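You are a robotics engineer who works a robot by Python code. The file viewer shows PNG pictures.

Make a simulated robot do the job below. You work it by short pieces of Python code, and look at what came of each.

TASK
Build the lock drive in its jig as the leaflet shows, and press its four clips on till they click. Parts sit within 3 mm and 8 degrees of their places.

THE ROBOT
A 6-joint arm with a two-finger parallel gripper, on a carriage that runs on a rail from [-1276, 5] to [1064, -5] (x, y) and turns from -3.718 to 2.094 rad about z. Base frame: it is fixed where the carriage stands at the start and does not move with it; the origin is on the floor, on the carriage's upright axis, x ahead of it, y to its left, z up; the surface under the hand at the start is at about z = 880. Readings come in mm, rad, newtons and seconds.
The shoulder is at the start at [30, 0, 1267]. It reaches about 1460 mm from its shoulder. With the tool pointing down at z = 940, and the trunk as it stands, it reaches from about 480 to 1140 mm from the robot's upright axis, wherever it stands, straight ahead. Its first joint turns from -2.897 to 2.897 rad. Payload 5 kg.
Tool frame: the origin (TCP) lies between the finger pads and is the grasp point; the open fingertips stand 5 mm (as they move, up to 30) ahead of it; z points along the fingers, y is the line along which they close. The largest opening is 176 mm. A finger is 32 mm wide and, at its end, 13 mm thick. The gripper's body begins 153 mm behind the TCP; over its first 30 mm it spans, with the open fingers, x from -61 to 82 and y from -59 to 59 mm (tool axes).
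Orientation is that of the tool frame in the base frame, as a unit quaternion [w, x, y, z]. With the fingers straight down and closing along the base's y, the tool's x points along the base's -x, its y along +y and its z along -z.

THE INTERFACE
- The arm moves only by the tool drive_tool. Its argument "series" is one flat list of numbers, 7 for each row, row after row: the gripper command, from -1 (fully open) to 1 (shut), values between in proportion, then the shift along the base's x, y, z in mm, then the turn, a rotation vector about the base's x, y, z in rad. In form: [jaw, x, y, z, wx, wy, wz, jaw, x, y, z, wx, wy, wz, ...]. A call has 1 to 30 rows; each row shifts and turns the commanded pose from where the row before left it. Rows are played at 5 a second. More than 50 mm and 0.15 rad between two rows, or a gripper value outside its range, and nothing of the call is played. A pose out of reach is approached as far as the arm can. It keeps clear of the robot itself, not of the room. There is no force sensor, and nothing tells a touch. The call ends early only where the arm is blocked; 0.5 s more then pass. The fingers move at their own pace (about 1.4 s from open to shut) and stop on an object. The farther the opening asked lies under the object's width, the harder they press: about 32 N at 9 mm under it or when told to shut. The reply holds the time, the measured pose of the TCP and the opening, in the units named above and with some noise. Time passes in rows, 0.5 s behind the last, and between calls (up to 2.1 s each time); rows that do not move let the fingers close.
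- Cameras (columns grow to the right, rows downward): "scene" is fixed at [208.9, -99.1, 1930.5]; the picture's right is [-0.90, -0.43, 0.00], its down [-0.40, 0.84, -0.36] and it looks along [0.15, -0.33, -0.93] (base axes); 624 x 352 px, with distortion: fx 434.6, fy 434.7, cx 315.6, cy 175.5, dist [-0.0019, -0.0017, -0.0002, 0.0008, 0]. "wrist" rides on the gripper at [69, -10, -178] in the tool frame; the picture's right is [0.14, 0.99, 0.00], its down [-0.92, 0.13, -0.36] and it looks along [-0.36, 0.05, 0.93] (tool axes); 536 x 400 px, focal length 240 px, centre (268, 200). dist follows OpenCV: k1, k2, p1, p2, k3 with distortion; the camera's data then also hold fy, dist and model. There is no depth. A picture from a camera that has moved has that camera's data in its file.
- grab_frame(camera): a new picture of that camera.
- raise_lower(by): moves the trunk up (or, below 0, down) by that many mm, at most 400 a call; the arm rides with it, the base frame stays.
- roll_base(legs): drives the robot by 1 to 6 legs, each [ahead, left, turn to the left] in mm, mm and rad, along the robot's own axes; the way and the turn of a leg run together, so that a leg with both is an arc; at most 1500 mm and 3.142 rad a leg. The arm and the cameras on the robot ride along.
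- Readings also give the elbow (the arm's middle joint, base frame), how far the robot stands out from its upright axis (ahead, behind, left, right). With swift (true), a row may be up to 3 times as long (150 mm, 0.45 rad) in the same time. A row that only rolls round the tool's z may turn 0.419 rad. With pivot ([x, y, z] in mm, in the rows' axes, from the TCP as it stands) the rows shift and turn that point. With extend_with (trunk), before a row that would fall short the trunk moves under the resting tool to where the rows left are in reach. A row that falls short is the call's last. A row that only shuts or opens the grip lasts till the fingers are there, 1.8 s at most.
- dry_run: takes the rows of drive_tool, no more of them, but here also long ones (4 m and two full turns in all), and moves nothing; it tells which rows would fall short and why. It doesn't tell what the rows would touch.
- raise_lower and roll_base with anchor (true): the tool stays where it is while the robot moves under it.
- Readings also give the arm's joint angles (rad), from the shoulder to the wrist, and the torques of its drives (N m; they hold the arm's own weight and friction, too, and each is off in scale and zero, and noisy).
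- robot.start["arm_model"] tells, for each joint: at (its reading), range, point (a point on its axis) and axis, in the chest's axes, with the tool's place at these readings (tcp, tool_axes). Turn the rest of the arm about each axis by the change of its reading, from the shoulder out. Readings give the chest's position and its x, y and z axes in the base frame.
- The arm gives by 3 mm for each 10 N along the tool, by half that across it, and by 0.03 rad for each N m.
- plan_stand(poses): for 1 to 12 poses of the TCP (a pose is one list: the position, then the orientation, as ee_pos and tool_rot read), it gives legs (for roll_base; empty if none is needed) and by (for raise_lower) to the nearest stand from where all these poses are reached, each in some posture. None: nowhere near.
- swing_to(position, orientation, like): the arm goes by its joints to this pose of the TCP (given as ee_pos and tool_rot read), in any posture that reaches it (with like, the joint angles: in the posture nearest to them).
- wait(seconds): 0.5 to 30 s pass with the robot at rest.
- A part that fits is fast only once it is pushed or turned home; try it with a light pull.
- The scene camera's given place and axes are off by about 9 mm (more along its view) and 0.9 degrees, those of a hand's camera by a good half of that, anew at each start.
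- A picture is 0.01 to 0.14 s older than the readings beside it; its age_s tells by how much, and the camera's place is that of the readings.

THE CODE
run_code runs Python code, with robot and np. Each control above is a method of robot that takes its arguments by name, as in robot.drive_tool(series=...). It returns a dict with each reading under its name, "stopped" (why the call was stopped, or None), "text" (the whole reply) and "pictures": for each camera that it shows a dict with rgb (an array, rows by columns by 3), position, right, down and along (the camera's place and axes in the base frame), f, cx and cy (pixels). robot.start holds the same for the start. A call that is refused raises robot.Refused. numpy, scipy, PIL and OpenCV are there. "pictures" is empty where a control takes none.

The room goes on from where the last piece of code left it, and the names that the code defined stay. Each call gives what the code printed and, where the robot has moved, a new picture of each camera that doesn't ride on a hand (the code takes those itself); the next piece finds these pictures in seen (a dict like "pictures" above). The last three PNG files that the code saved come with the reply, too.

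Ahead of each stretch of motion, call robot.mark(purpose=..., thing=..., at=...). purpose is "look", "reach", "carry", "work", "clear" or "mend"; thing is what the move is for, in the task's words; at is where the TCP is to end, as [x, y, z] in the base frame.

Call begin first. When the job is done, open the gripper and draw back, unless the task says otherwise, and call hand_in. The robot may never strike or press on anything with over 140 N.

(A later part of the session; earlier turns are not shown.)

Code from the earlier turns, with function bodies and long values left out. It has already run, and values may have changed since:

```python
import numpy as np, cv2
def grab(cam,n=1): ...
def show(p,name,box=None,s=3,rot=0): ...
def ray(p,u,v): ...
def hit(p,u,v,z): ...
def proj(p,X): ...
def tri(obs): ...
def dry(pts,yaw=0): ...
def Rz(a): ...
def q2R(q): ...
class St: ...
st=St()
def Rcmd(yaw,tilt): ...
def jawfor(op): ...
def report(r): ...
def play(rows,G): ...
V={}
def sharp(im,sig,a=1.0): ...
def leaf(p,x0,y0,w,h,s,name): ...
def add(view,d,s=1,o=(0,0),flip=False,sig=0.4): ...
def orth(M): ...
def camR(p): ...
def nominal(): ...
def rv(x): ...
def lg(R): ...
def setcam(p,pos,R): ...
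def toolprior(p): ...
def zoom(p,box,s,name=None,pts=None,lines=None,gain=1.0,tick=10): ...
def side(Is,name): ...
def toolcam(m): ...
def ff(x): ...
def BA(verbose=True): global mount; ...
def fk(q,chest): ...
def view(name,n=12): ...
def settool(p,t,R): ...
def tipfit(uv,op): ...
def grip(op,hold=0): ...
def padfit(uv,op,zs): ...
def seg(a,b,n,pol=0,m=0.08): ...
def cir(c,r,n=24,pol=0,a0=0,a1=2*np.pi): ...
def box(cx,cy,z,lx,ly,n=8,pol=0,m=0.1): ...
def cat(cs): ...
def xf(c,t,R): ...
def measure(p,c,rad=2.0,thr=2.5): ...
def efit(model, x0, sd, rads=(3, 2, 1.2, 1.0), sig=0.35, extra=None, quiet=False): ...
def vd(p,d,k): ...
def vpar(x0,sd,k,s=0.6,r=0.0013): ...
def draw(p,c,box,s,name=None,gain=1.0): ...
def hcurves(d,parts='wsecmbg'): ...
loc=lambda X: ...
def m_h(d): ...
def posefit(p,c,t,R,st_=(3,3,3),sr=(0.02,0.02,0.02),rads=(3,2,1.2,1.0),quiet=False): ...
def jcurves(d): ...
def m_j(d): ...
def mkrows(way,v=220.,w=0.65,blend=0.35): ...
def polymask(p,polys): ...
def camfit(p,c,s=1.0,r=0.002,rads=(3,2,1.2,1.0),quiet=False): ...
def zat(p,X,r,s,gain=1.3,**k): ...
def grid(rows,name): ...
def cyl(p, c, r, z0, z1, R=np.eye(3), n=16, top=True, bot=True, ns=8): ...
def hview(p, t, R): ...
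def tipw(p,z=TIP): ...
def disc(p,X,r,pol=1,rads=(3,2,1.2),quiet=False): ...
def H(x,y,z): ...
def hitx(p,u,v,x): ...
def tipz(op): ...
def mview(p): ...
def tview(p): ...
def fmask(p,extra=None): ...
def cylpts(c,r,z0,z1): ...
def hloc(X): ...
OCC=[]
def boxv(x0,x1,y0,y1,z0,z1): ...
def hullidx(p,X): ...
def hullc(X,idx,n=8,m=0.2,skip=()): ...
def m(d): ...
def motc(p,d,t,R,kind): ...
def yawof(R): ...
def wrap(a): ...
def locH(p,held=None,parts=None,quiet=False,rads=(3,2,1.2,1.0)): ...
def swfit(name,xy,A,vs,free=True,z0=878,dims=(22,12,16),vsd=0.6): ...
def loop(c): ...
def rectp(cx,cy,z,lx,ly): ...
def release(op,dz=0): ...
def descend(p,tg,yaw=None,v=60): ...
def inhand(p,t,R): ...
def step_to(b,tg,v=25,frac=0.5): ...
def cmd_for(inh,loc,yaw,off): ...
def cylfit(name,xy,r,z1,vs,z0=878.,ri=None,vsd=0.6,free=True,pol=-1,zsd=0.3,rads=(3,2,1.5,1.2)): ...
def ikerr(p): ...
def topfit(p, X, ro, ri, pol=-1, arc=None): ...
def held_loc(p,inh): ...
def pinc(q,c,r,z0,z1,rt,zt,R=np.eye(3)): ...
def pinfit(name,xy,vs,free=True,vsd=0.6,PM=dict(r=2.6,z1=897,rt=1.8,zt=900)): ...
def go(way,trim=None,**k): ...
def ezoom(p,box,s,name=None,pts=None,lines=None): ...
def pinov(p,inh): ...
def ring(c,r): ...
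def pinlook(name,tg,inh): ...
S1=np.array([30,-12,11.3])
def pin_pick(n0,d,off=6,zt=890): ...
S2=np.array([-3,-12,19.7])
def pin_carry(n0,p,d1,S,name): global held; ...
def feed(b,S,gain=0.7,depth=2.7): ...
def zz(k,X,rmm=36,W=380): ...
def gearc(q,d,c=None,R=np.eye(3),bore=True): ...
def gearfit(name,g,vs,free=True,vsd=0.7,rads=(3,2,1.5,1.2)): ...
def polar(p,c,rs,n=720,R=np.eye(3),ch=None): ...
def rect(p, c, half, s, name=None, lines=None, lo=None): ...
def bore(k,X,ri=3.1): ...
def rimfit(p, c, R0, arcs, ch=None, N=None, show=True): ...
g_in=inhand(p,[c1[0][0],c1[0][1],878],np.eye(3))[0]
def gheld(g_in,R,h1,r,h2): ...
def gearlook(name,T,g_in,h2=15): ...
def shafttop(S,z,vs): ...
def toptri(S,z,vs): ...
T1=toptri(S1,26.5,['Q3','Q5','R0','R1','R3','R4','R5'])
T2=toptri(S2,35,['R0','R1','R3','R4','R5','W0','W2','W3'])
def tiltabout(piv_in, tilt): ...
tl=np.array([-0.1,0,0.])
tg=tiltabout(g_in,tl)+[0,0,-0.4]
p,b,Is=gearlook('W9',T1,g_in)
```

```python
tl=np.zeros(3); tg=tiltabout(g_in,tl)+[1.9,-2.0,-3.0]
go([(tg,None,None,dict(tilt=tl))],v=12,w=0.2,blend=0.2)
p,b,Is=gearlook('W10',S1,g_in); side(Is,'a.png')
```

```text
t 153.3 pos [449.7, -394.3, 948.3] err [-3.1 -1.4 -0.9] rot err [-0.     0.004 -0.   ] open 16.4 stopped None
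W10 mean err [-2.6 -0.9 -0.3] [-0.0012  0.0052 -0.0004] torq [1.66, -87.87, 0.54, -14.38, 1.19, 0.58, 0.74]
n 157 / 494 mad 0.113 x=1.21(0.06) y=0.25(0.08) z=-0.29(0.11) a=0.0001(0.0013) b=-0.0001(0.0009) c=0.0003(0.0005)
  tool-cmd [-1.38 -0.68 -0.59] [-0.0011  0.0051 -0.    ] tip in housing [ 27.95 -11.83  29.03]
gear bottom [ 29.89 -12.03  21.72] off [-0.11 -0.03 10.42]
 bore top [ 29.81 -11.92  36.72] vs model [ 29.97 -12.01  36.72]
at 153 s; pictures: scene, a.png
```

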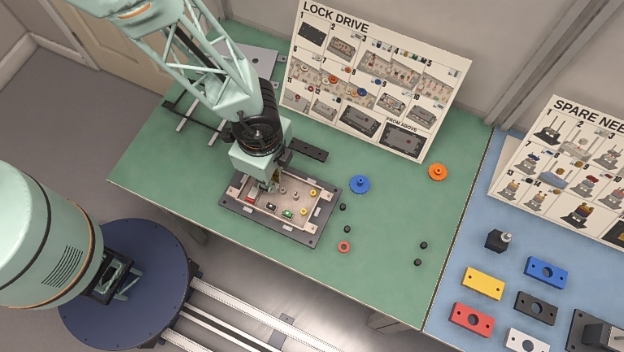

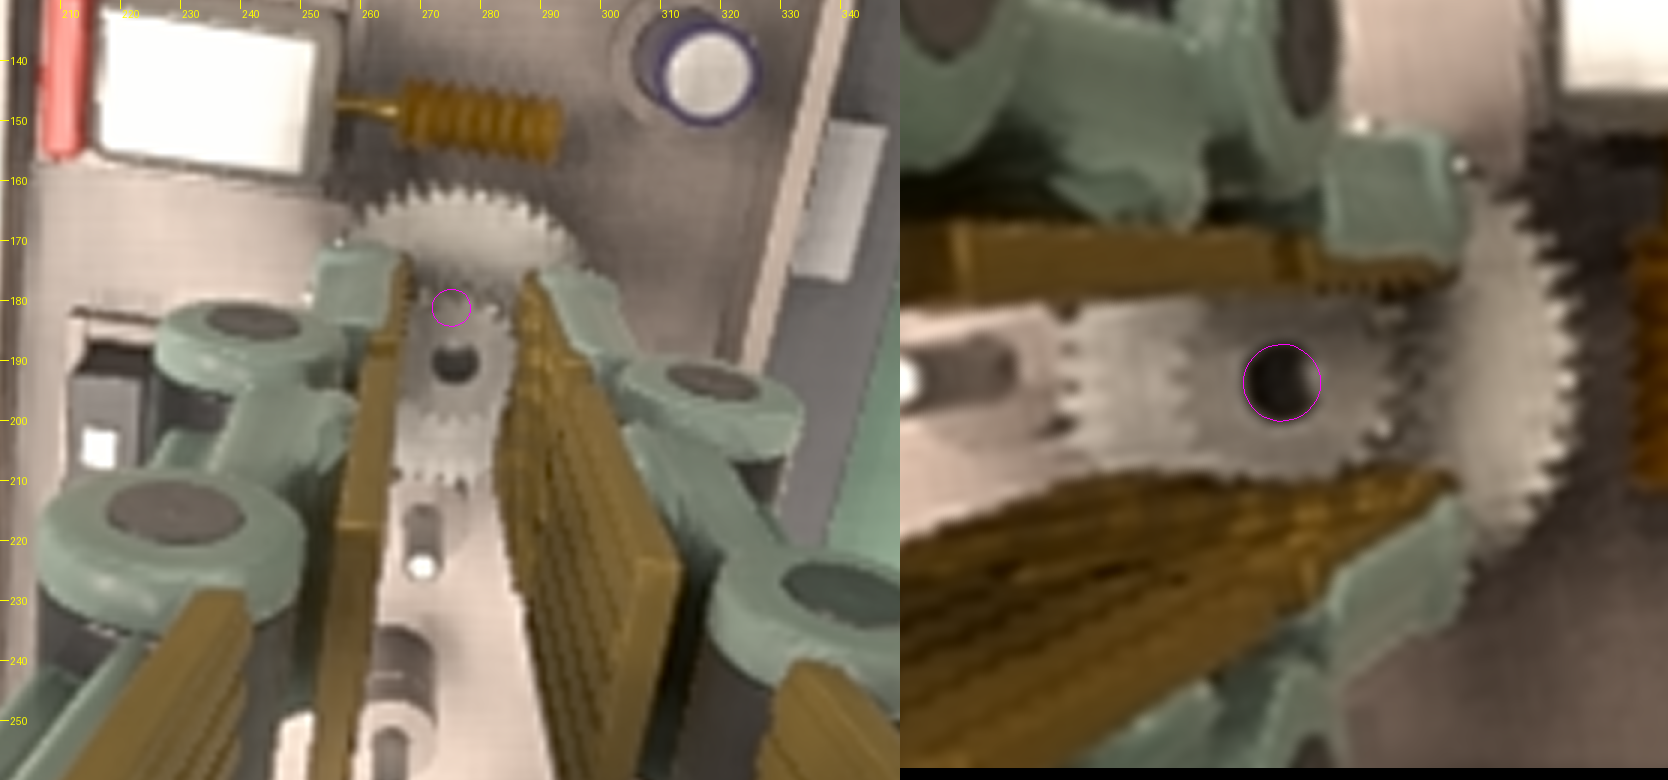

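```python
go([(st.p+[0,0,-11.3],None,None)],v=16,blend=0.25)
p,b,Is=gearlook('W11',S1,g_in); side(Is,'a.png')
```

```text
t 154.5 pos [450.5, -394.2, 938.4] err [-2.3 -1.3  0.5] rot err [-0.002  0.004 -0.   ] open 16.4 stopped None
W11 mean err [-1.5 -0.6  0.9] [-0.0018  0.0039 -0.0012] torq [1.36, -83.16, 1.13, -13.47, 1.03, 0.44, 0.67]
n 166 / 494 mad 0.125 x=0.01(0.05) y=-0.05(0.07) z=-0.13(0.10) a=0.0002(0.0013) b=-0.0001(0.0009) c=0.0007(0.0005)
  tool-cmd [-1.52 -0.65  0.77] [-0.0015  0.0038 -0.0005] tip in housing [ 27.86 -11.82  19.1 ]
gear bottom [ 29.8  -12.02  11.79] off [-0.2  -0.02  0.49]
 bore top [ 29.85 -11.93  26.79] vs model [ 29.86 -12.    26.79]
at 155 s; pictures: scene, a.png
```

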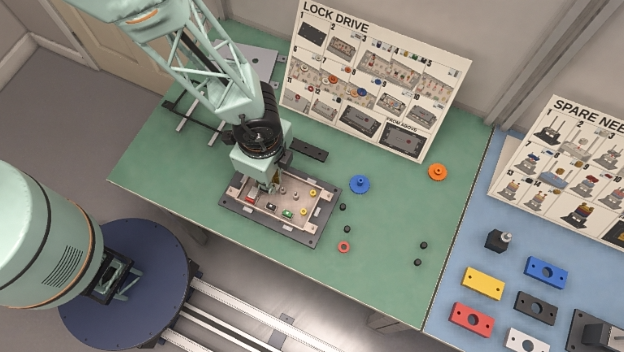

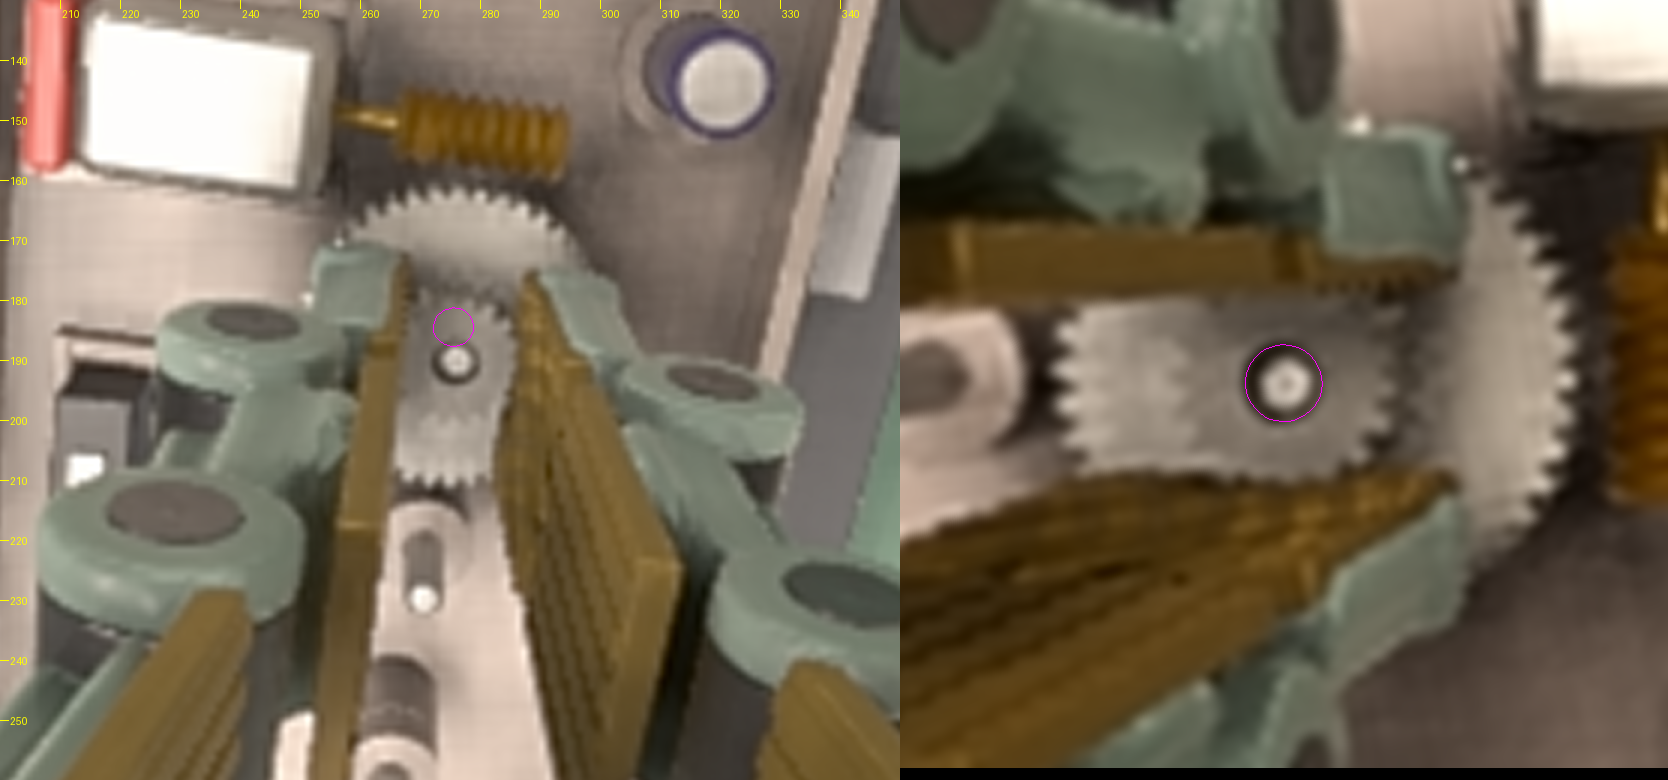

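```python
robot.mark(purpose='clear',thing='white gear',at=[452,-393,975])
release(30,1.2)
OCC.append(cylpts(H(30,-12,0),23.5,901,907.5)); OCC.append(cylpts(H(30,-12,0),10,907,917))
robot.mark(purpose='reach',thing='orange gear',at=[83,-618,915])
go([([st.p[0],st.p[1],980],None,33,dict(v=130)),([200,-545,980],None,33,dict(v=260)),([84,-618,958],None,33,dict(v=260)),([84,-618,933],None,33,dict(v=90))])
p=view('O0',24)
X=np.array([82.9,-618.1,893.]); 
for it in range(2): X=bore('O0',X)
print(X,tipw(p))
c0=rimfit(p,[X[0],X[1],884],24.3,[(-0.7,0.7),(2.6,3.8)],ch=[1,-.5,0])
side([zoom(p,(130,90,420,300),3),rect(p,c0[0],32,12,lines=[ring(c0[0],c0[1])])],'a.png')
```

```text
t 155.2 pos [449.3, -394.0, 938.9] err [-3.5 -1.1 -0.2] rot err [-0.002  0.004 -0.   ] open 29.7 stopped None
t 158.5 pos [81.6, -617.2, 932.9] err [-2.4  0.8 -0.1] rot err [ 0.     0.    -0.002] open 32.8 stopped None
O0 mean err [-1.8  1.  -0.4] [-0.0001 -0.0005 -0.0022] torq [-0.17, -132.23, 0.21, -32.78, 1.06, 0.73, 0.8]
[  82.19305824 -617.80852506  893.        ] [  82.78650613 -616.5291103   902.90647267]
rim c [  82.23 -617.63  884.  ] R 24.26 N 48 amp 0.18 tooth at -0.0193 res 0.1
at 158 s; pictures: scene, a.png
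```

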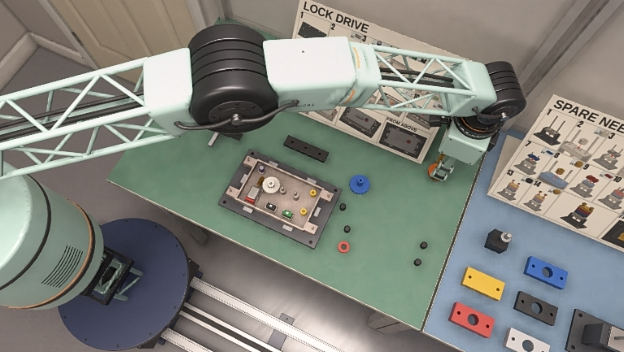

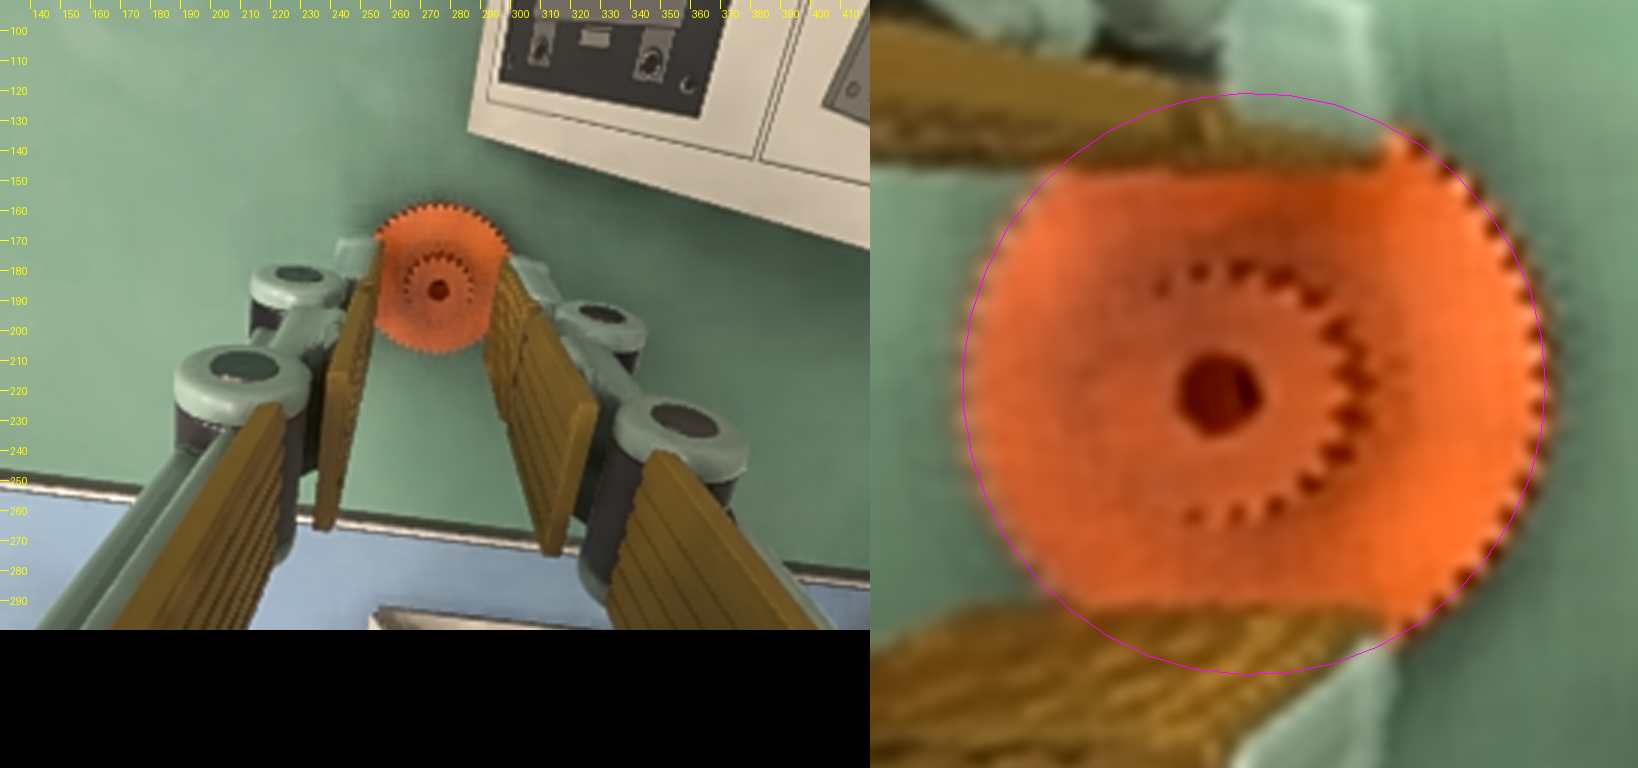

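```python
descend(p,[82.2,-617.4,885.6],v=60)
grip(10)
p=view('O1',24); print('tip',tipw(p))
X=np.array([82.2,-617.7,893.])
for it in range(2): X=bore('O1',X)
print(X)
c1=rimfit(p,[X[0],X[1],884],24.3,[(-0.7,0.8),(2.95,3.4)],ch=[1,-.5,0],N=48)
side([rect(p,c1[0],30,13,lines=[ring(c1[0],c1[1])]),rect(p,X,30,13,lines=[ring(X,3.2),ring(X,10)])],'a.png')
```

```text
descend [ -0.59  -0.87 -17.31] 0
t 159.2 pos [80.3, -617.9, 917.1] err [-3.1  1.   1.4] rot err [-0.     0.002 -0.002] open 32.8 stopped None
t 160.0 pos [81.0, -619.7, 915.6] err [-2.4 -0.8 -0.1] rot err [-0.     0.002 -0.   ] open 18.6 stopped None
O1 mean err [-1.9 -0.6  0.2] [-0.0004  0.0012 -0.001 ] torq [1.82, -129.42, 0.99, -30.52, 0.91, 0.65, 0.72]
tip [  82.1003031  -619.06325011  886.21107347]
[  82.1831172  -619.31472889  893.        ]
rim c [  82.27 -619.14  884.  ] R 24.41 N 48 amp 0.27 tooth at 0.0137 res 0.16
at 160 s; pictures: scene, a.png
```

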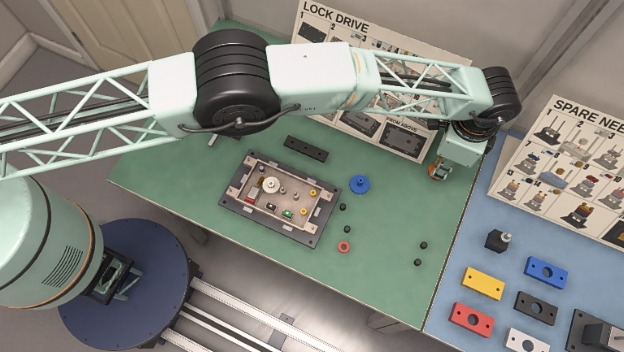

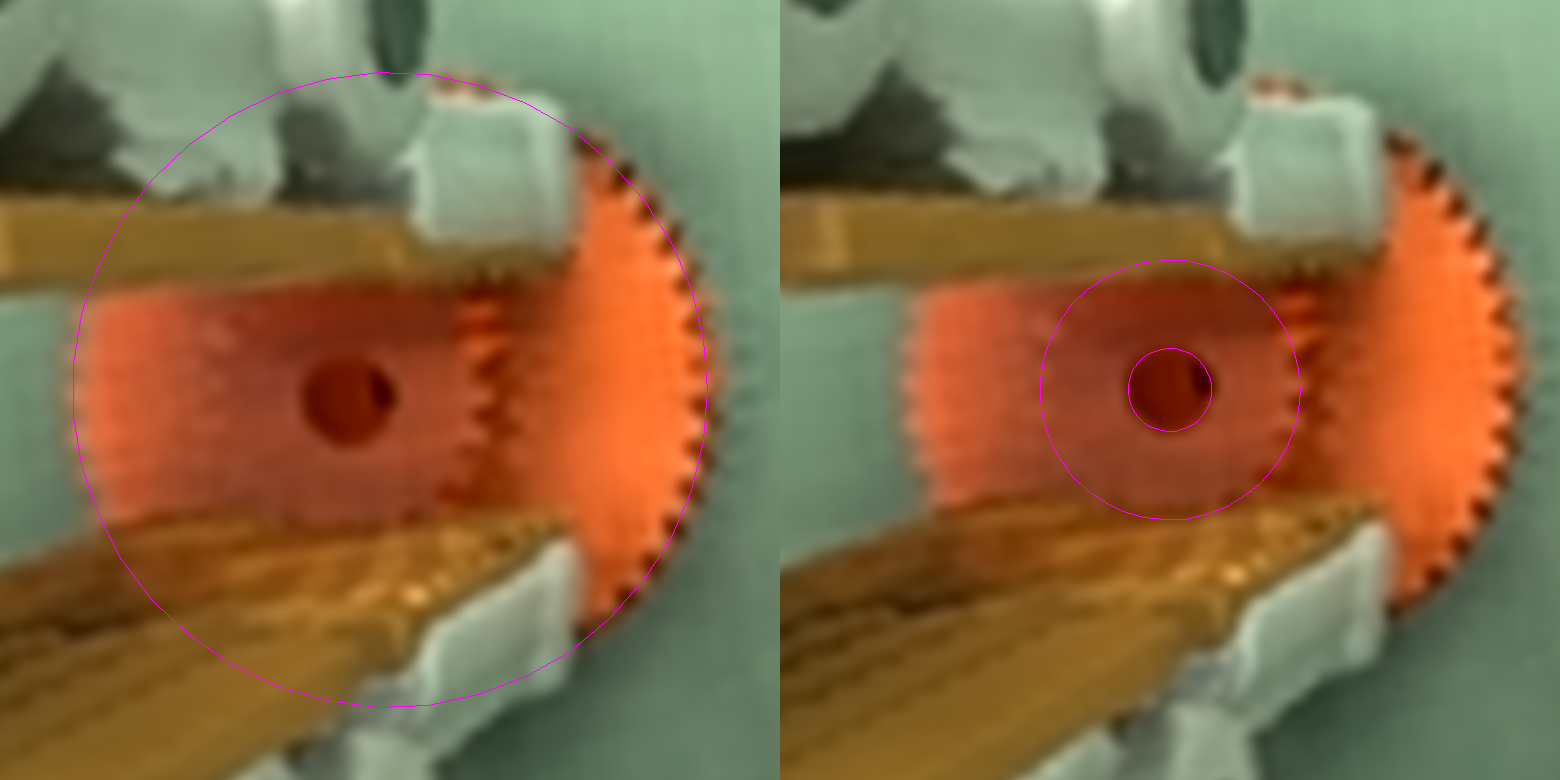

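```python
def phase(p,c,r,arcs,Ns,ch=None,R=np.eye(3)):
    from scipy.ndimage import gaussian_filter1d as gf
    a,I=polar(p,c,[r-0.4,r,r+0.4],ch=ch,R=R); s=I.mean(0); ok=np.zeros(len(a),bool)
    for a0,a1 in arcs: ok|=((a-a0)%(2*np.pi))<(a1-a0)
    out=[]
    for N in Ns:
        h=s-gf(s,720/N*0.6,mode='wrap'); z=(h*np.exp(-1j*N*a))[ok].sum()/ok.sum()*2; out.append((N,round(abs(z),1),round(-np.angle(z)/N,4)))
    return out
p=V['W11']; print(phase(p,H(29.85,-11.95,26.8),9.0,[(-1.2,0.6)],[17,18,19,20]), phase(p,H(29.85,-11.95,26.8),9.3,[(2.5,3.9)],[18]))
print(phase(V['W0'],[333.85,-507.15,893.2],8.8,[(-1.6,1.6)],[16,17,18,19,20]))
print(phase(V['O0'],[82.2,-617.8,893.],9.8,[(-1.6,1.6)],[18,19,20,21,22],ch=[1,0,0]))
print(phase(V['O1'],[82.2,-619.3,893.],9.8,[(-0.8,0.8)],[20],ch=[1,0,0]),phase(V['O1'],c1[0],24.2,[(-0.7,0.7)],[48],ch=[1,0,0]))
print(phase(V['W11'],H(29.8,-12,17.8),22.3,[(-0.7,0.7)],[44]),phase(V['W0'],[333.88,-507.18,884],22.3,[(-0.7,0.7)],[44]))
rect(p,H(29.85,-11.95,26.8),14,30,'a.png',lines=[ring(H(29.85,-11.95,26.8),9)])
```

```text
[(17, np.float64(15.9), np.float64(-0.0289)), (18, np.float64(16.1), np.float64(-0.0543)), (19, np.float64(13.9), np.float64(-0.0737)), (20, np.float64(9.9), np.float64(-0.0892))] [(18, np.float64(8.4), np.float64(0.0908))]
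[(16, np.float64(3.6), np.float64(0.0263)), (17, np.float64(11.7), np.float64(-0.0643)), (18, np.float64(17.8), np.float64(-0.0679)), (19, np.float64(11.0), np.float64(-0.0647)), (20, np.float64(0.4), np.float64(-0.0442))]
[(18, np.float64(3.3), np.float64(0.0421)), (19, np.float64(14.1), np.float64(0.0077)), (20, np.float64(19.5), np.float64(0.0024)), (21, np.float64(10.8), np.float64(0.0)), (22, np.float64(1.9), np.float64(-0.1278))]
[(20, np.float64(11.2), np.float64(0.0609))] [(48, np.float64(25.0), np.float64(0.0116))]
[(44, np.float64(34.0), np.float64(-0.0182))] [(44, np.float64(38.1), np.float64(-0.0295))]
at 160 s; pictures: a.png
```

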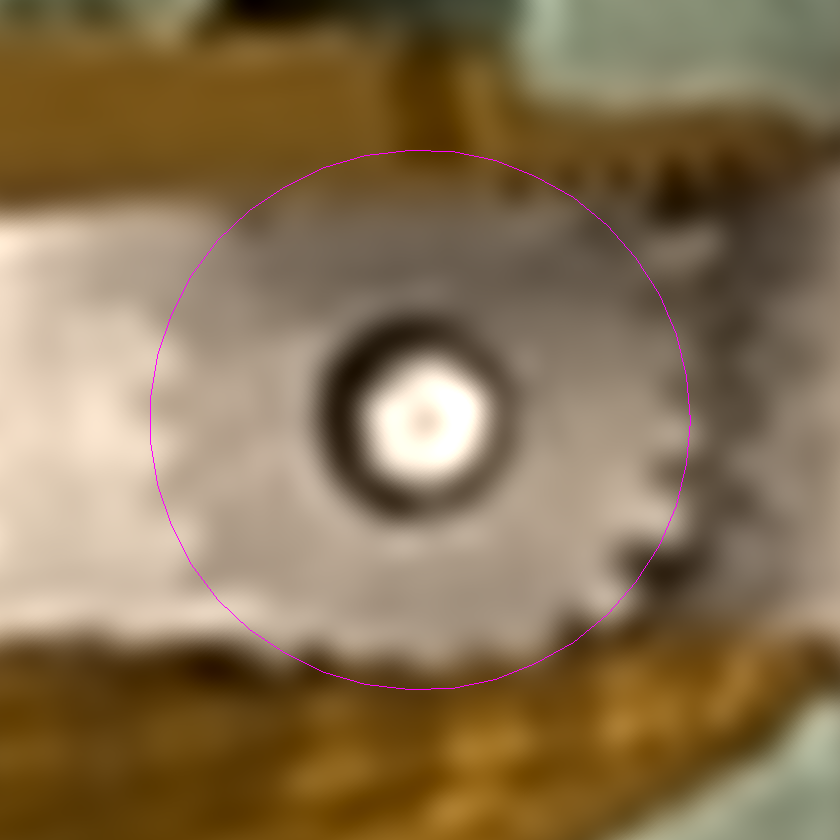

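```python
p=V['O1']; g_in=inhand(p,[82.24,-619.2,878],np.eye(3))[0]; print(g_in)
held=gheld(g_in,25.5,6,11,15)
def cmd_t(inh,loc,yaw,tilt,off): return H(*loc)-Rcmd(yaw,tilt)@inh-np.array(off)
yw=-np.pi-0.057; tl=np.array([-0.15,0,0])
tg=cmd_t(g_in,T2+[0,0.5,3.6],yw,tl,[-1.3,-0.8,-0.6]); print(tg)
robot.mark(purpose='carry',thing='orange gear',at=[float(x) for x in tg])
go([(st.p+[0,0,25],None,None,dict(v=120)),([st.p[0]+35,st.p[1]+35,985],None,None),([tg[0]-4,tg[1]-3,986],yw,None,dict(tilt=tl,v=250)),(tg+[0,0,10],None,None,dict(v=100)),(tg,None,None,dict(v=45))])
p,b,Is=gearlook('O2',T2,g_in); side(Is,'a.png')
```

```text
[ 0.74979778 -0.31700498 37.91095708]
[ 421.33445062 -386.6345905   967.02711609]
t 163.2 pos [419.6, -389.4, 967.1] err [-1.7 -2.8  0.1] rot err [ 0.0017 -0.0037  0.0011] open 18.6 stopped None
O2 mean err [-2.  -2.4 -0.3] [ 0.0011 -0.0037 -0.0005] torq [0.49, -86.63, 1.23, -16.07, 1.09, 0.38, 0.7]
n 170 / 494 mad 0.111 x=0.59(0.09) y=0.90(0.10) z=-0.78(0.11) a=0.0002(0.0013) b=0.0002(0.0010) c=0.0006(0.0005)
  tool-cmd [-1.45 -1.54 -1.05] [ 0.0013 -0.0035  0.0002] tip in housing [ -3.26 -10.88  46.64]
gear bottom [ -3.09 -12.23  38.54] off [-0.02 -0.19  3.14]
 bore top [ -3.23 -10.09  53.38] vs model [ -3.15 -10.01  53.38]
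at 163 s; pictures: scene, a.png
```

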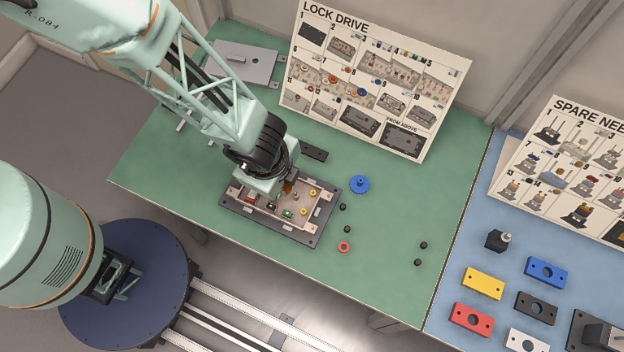

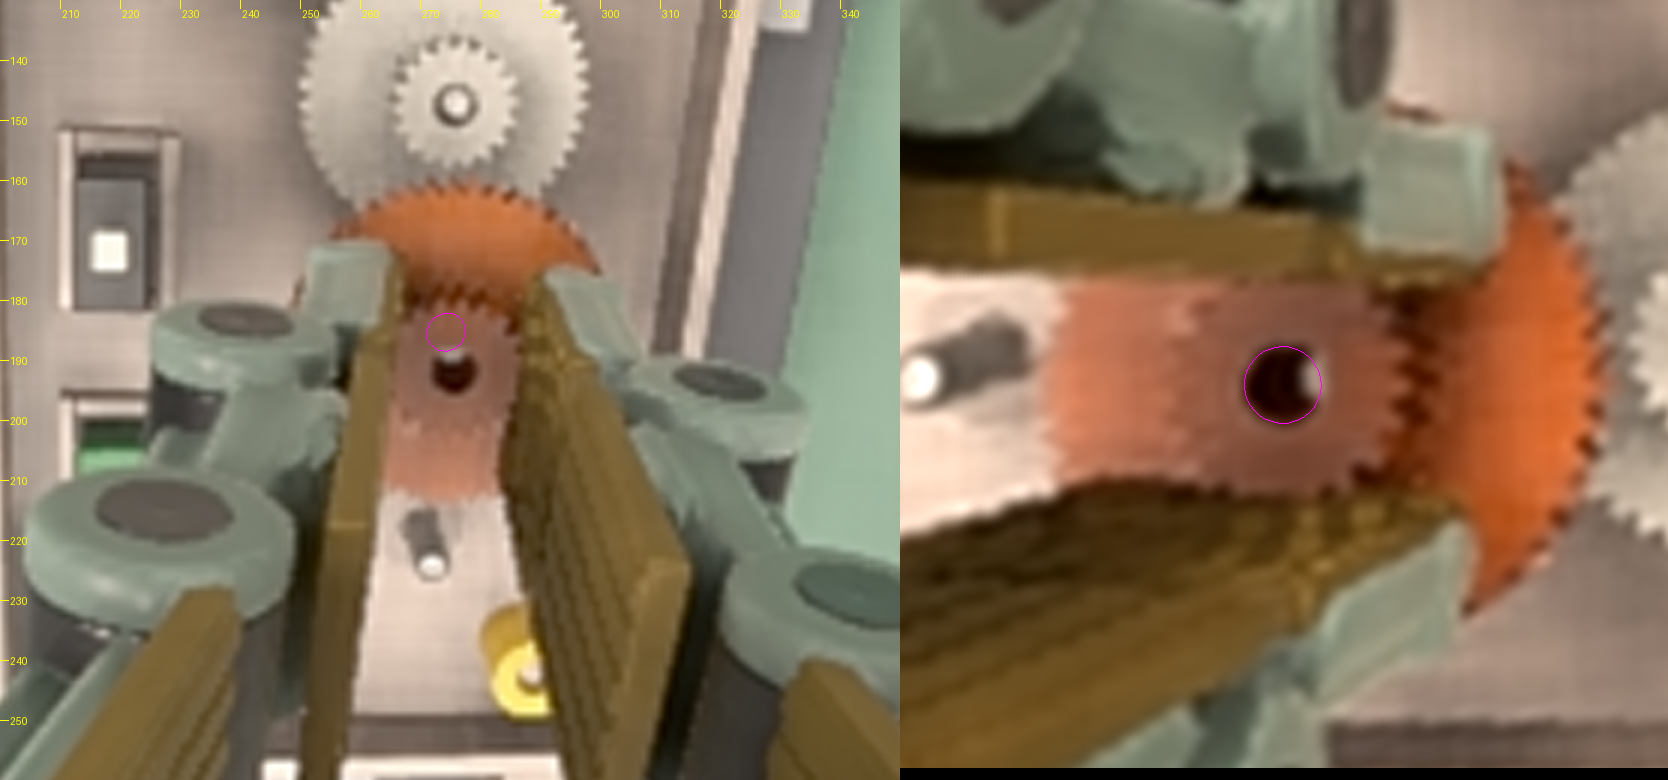

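```python
go([(st.p+[0,0.35,-1.5],None,None),(st.p+[0,0.35,-5.5],None,None)],v=12,blend=0.2)
p,b,Is=gearlook('O3',T2,g_in); side(Is,'a.png')
```

```text
t 164.3 pos [418.5, -386.8, 960.1] err [-2.8 -0.5 -1.4] rot err [ 0.0017 -0.0037  0.0011] open 18.6 stopped None
O3 mean err [-3.1 -0.3 -1.3] [ 0.001  -0.0021 -0.0008] torq [0.97, -86.89, 0.46, -14.87, 1.21, 0.67, 0.57]
n 167 / 494 mad 0.126 x=0.98(0.08) y=-0.38(0.09) z=-0.01(0.11) a=0.0001(0.0013) b=-0.0004(0.0010) c=0.0010(0.0005)
  tool-cmd [-2.16 -0.73 -1.32] [ 0.0011 -0.0025  0.0002] tip in housing [-4.   -9.72 40.87]
gear bottom [ -3.83 -11.07  32.77] off [-0.76  0.96 -2.63]
 bore top [-3.82 -8.88 47.61] vs model [-3.88 -8.85 47.61]
at 165 s; pictures: scene, a.png
```

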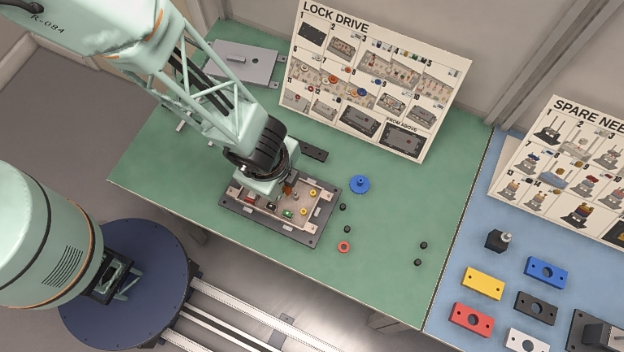

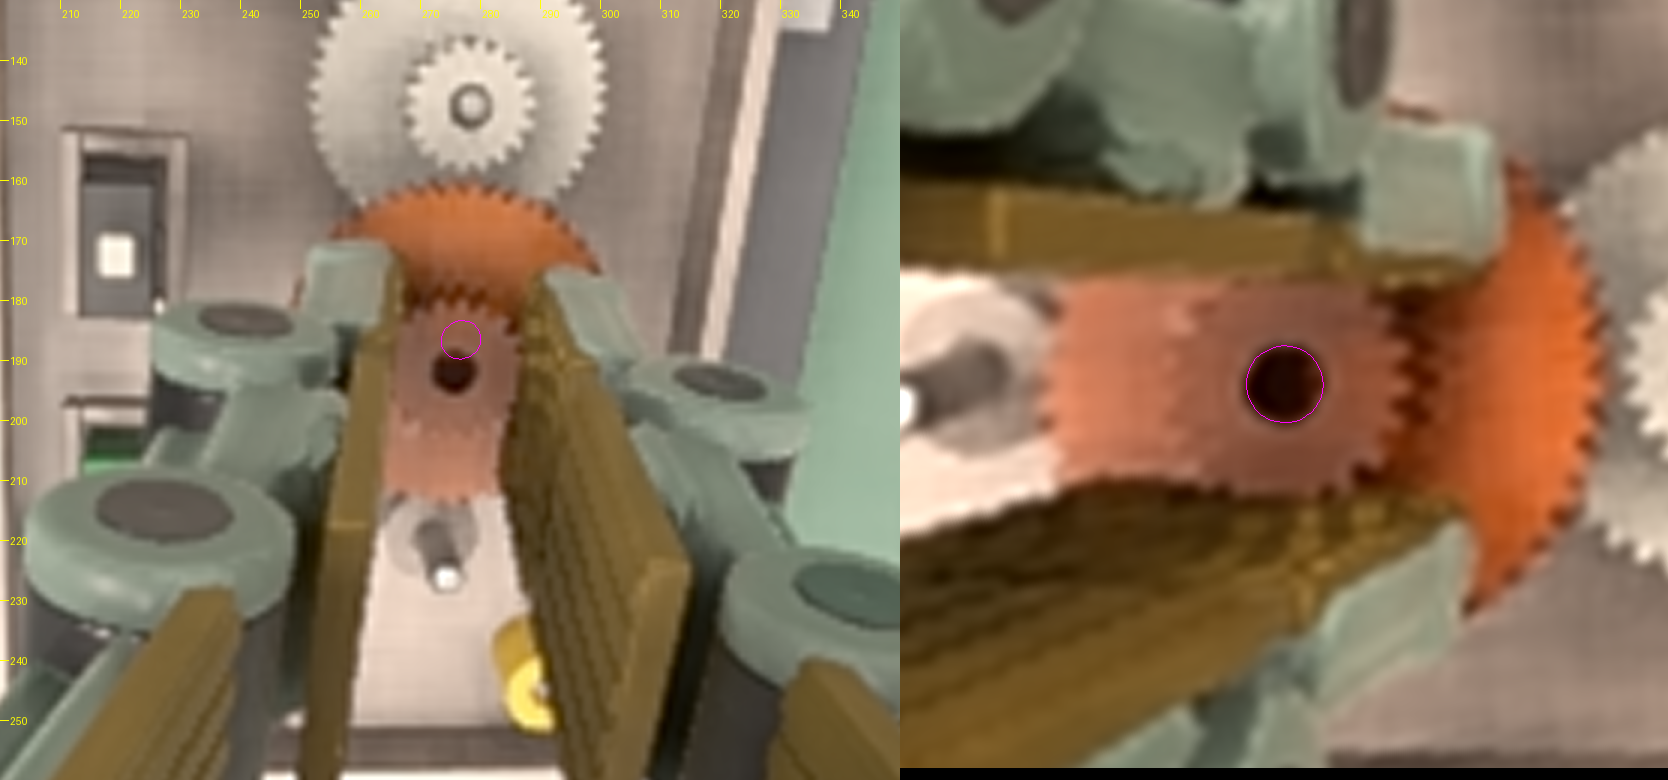

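```python
tl=np.zeros(3); tg=tiltabout(g_in,tl)+[0.5,-0.95,-4.3]
go([(tg,None,None,dict(tilt=tl))],v=14,w=0.25,blend=0.2)
p,b,Is=gearlook('O4',S2,g_in)
t,R=p['T']; Xw=bore('O4',H(30,-12,26.8),3.2); print(hloc(Xw))
pw=phase(p,Xw,9.0,[(-2.2,2.2)],[18]); po=phase(p,t+R@(g_in+[0,0,-6]),24.2,[(-0.7,-0.25),(0.25,0.7)],[48],ch=[1,0,0]); print(pw,po,(24*po[0][2]+9*pw[0][2])%np.pi)
side([Is[0],rect(p,H(20,-12,29),24,16)],'a.png')
```

```text
t 165.8 pos [419.3, -393.7, 956.8] err [-2.5 -0.8 -0.8] rot err [0.0041 0.0019 0.001 ] open 18.6 stopped None
O4 mean err [-2.3 -0.5 -0.4] [ 0.0013  0.0017 -0.0003] torq [0.46, -87.22, 0.42, -16.03, 0.37, 0.75, 0.84]
n 167 / 494 mad 0.124 x=0.87(0.08) y=-0.22(0.09) z=-0.61(0.11) a=0.0001(0.0012) b=0.0002(0.0010) c=-0.0003(0.0005)
  tool-cmd [-1.4  -0.75 -1.02] [ 0.0014  0.0019 -0.0005] tip in housing [ -2.87 -11.9   37.  ]
gear bottom [ -2.74 -12.03  28.78] off [ 0.26 -0.03  9.08]
 bore top [ -2.55 -12.05  43.78] vs model [ -2.71 -12.05  43.78]
[ 29.78437514 -11.85805656  26.8       ]
[(18, np.float64(30.4), np.float64(-0.0562))] [(48, np.float64(17.9), np.float64(-0.0378))] 1.728592653589793
at 166 s; pictures: scene, a.png
```

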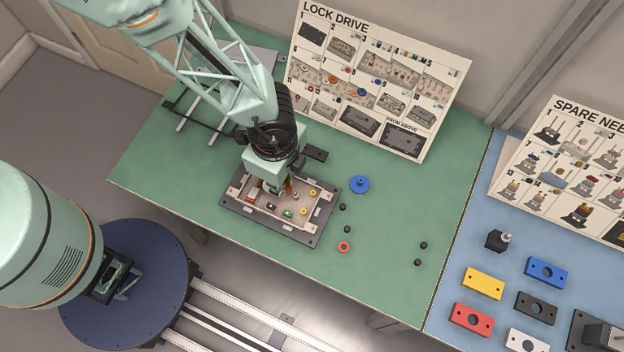

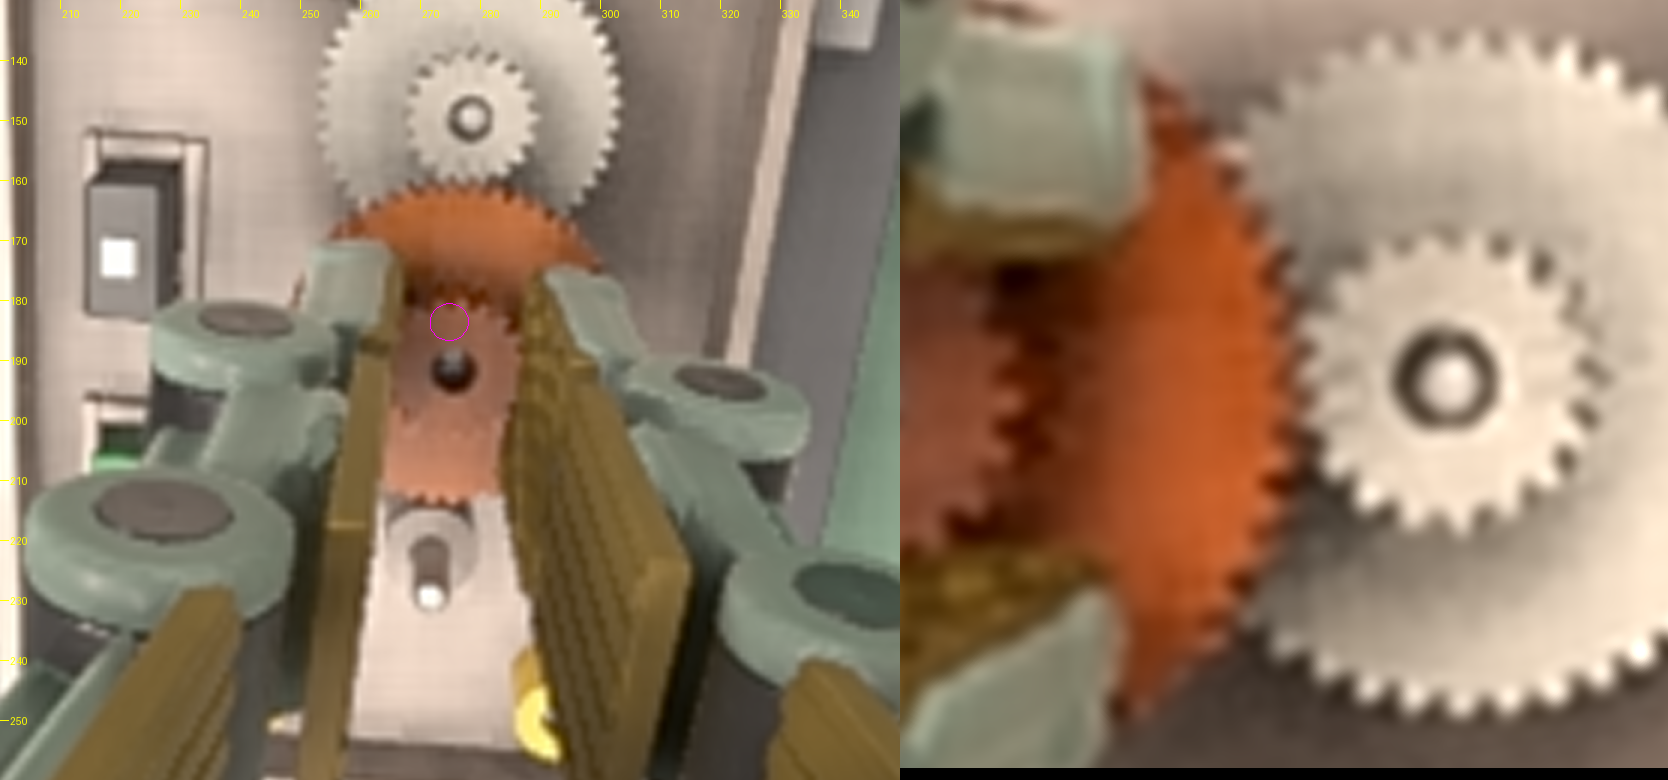

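```python
go([(st.p+[-0.35,0,-9.8],None,None)],v=13,blend=0.25)
p,b,Is=gearlook('O5',S2,g_in); side(Is,'a.png')
```

```text
t 167.1 pos [418.8, -392.6, 947.3] err [-2.7  0.3 -0.5] rot err [0.0021 0.0019 0.001 ] open 18.6 stopped None
O5 mean err [-2.1 -0.2  0.1] [ 0.0008  0.0024 -0.0003] torq [2.61, -86.52, -0.45, -14.76, 0.97, 0.51, 0.65]
n 180 / 494 mad 0.123 x=0.77(0.07) y=-0.27(0.08) z=-0.23(0.09) a=0.0001(0.0012) b=-0.0007(0.0009) c=-0.0010(0.0005)
  tool-cmd [-1.38 -0.51 -0.09] [ 0.0009  0.0017 -0.0012] tip in housing [ -3.19 -11.68  28.12]
gear bottom [ -3.06 -11.82  19.91] off [-0.06  0.18  0.21]
 bore top [ -3.12 -11.84  34.91] vs model [ -3.03 -11.83  34.91]
at 167 s; pictures: scene, a.png
```

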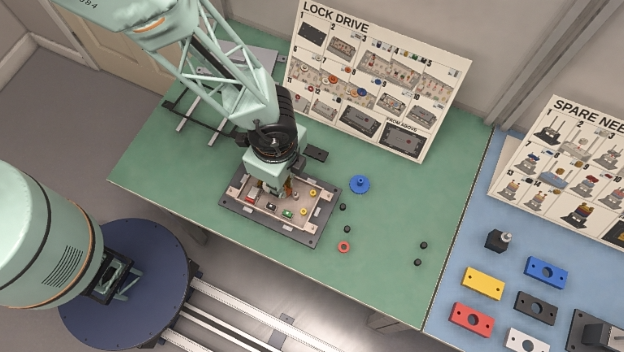

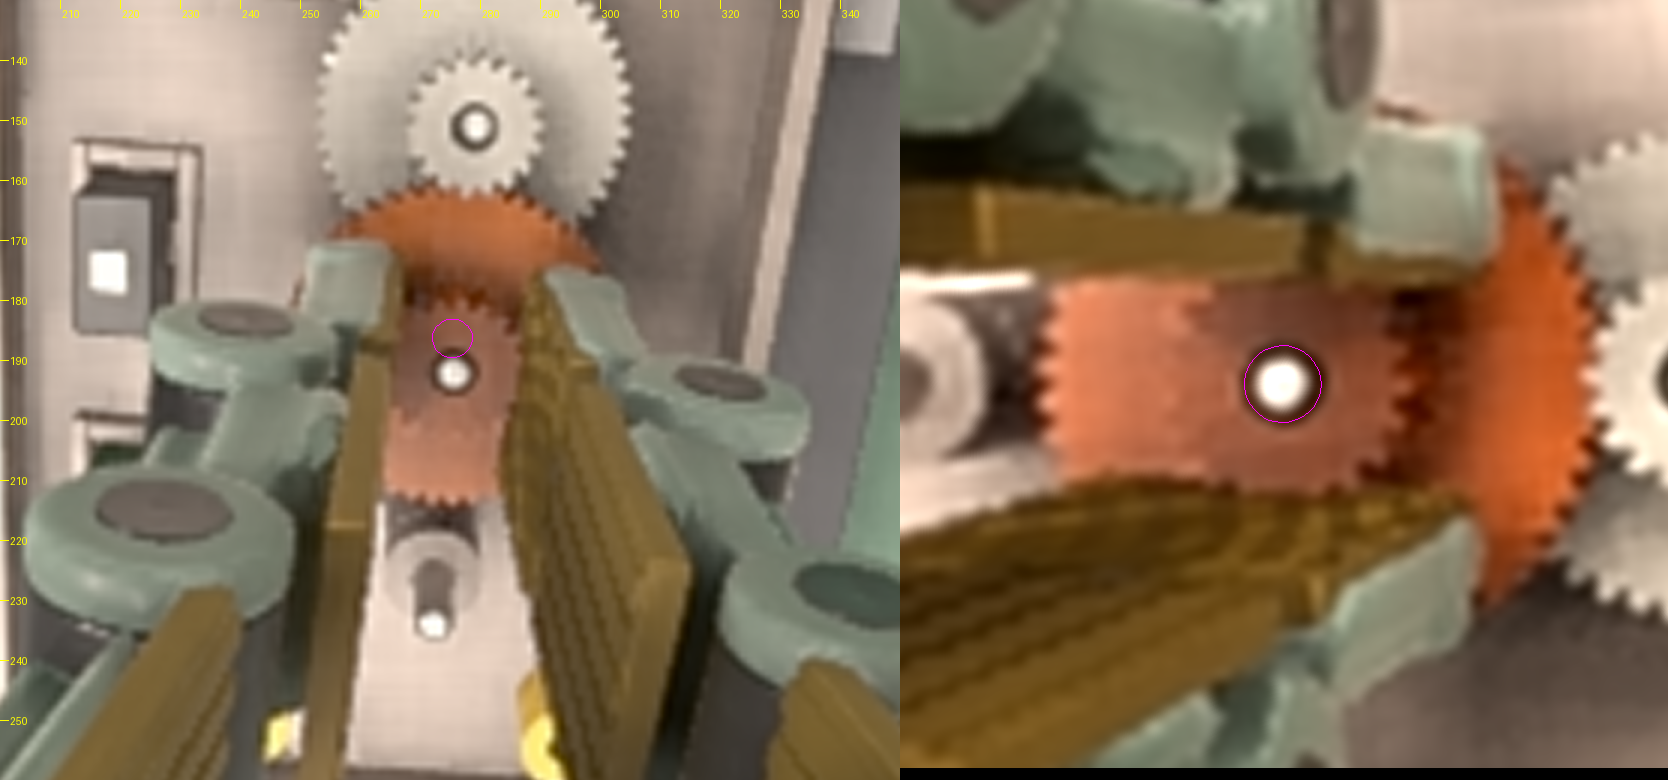

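```python
robot.mark(purpose='clear',thing='orange gear',at=[421,-393,978])
release(30,0.6)
OCC.append(cylpts(H(-3,-12,0),25.5,909,916)); OCC.append(cylpts(H(-3,-12,0),11,915,925.5))
robot.mark(purpose='reach',thing='blue gear',at=[255,-500,918])
go([([st.p[0],st.p[1],979],None,30,dict(v=130)),([300,-471,979],-np.pi,30),([255,-499.7,963],None,30),([255,-499.7,946],None,30,dict(v=90))])
p=view('U0',24)
X=np.array([254.1,-499.7,910.4]); 
for it in range(2): X=bore('U0',X,3.4)
print(X,tipw(p))
c0=rimfit(p,[X[0],X[1],884],26.3,[(-0.6,0.6),(2.8,3.5)],ch=[-1,0,1]) 
side([zoom(p,(130,90,420,300),3),rect(p,c0[0],32,12,lines=[ring(c0[0],c0[1])])],'a.png')
```

```text
t 167.9 pos [418.8, -392.4, 947.8] err [-2.7  0.5 -0.6] rot err [-0.0019  0.0021 -0.005 ] open 29.6 stopped None
t 170.0 pos [252.3, -500.9, 945.8] err [-2.7 -1.2 -0.2] rot err [ 0.    -0.006 -0.004] open 29.6 stopped None
U0 mean err [-2.1 -0.7 -0.4] [-0.0009 -0.0047 -0.004 ] torq [1.84, -110.59, 0.15, -25.15, 0.97, 1.04, 0.88]
[ 253.5662145  -499.78117826  910.4       ] [ 253.60197314 -499.93512693  915.9393948 ]
rim c [ 253.5  -499.82  884.  ] R 26.24 N 52 amp 0.04 tooth at 0.0343 res 0.06
at 170 s; pictures: scene, a.png
```

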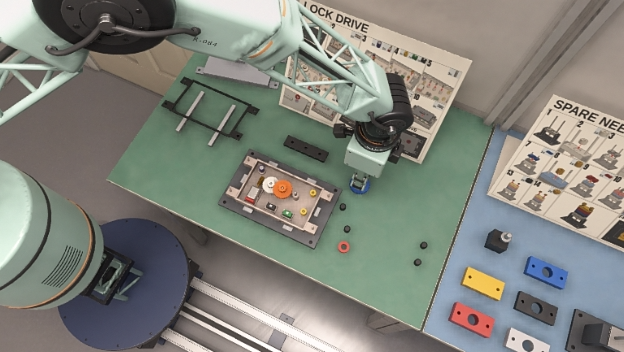

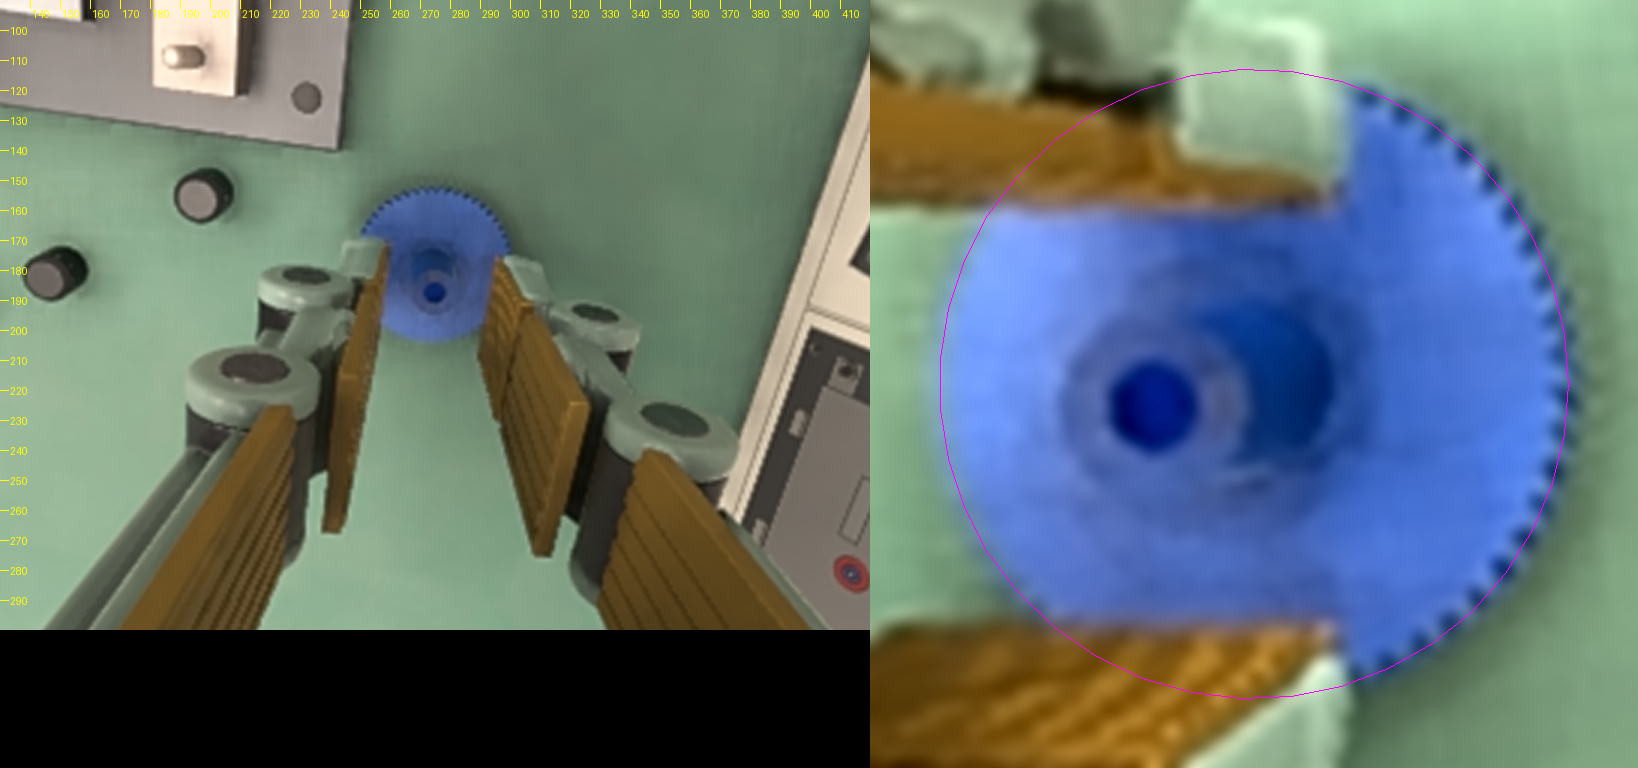

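```python
descend(p,[253.55,-499.8,890],v=70)
grip(4)
p=view('U1',24); print('tip',tipw(p))
X=np.array([253.5,-499.8,910.4])
for it in range(2): X=bore('U1',X,3.4)
print(X)
c1=rimfit(p,[X[0],X[1],884],26.3,[(-0.8,0.8),(3.0,3.35)],ch=[-1,0,1],N=52)
print(phase(p,c1[0],26.2,[(-0.7,0.7)],[51,52,53],ch=[0,0,1]))
side([rect(p,c1[0],30,13,lines=[ring(c1[0],c1[1])]),rect(p,X,30,13,lines=[ring(X,3.4),ring(X,7)])],'a.png')
```

```text
descend [ -0.05   0.14 -25.94] 0
t 171.1 pos [254.1, -500.1, 919.0] err [-0.8 -0.5 -1.1] rot err [-0.008 -0.    -0.004] open 29.6 stopped None
t 171.9 pos [253.8, -500.1, 919.0] err [-1.1 -0.5 -1.1] rot err [-0.008 -0.    -0.004] open 13.7 stopped None
U1 mean err [-0.2 -0.8 -0.7] [-0.0067 -0.0007 -0.0031] torq [0.16, -111.68, 0.53, -23.24, 1.01, 0.34, 0.88]
tip [ 255.36915899 -500.15185692  889.67073579]
[ 254.25106097 -500.35807756  910.4       ]
rim c [ 254.11 -500.04  884.  ] R 26.58 N 52 amp 0.07 tooth at 0.0394 res 0.18
[(51, np.float64(13.8), np.float64(0.0311)), (52, np.float64(13.1), np.float64(0.03)), (53, np.float64(9.9), np.float64(0.028))]
at 172 s; pictures: scene, a.png
```

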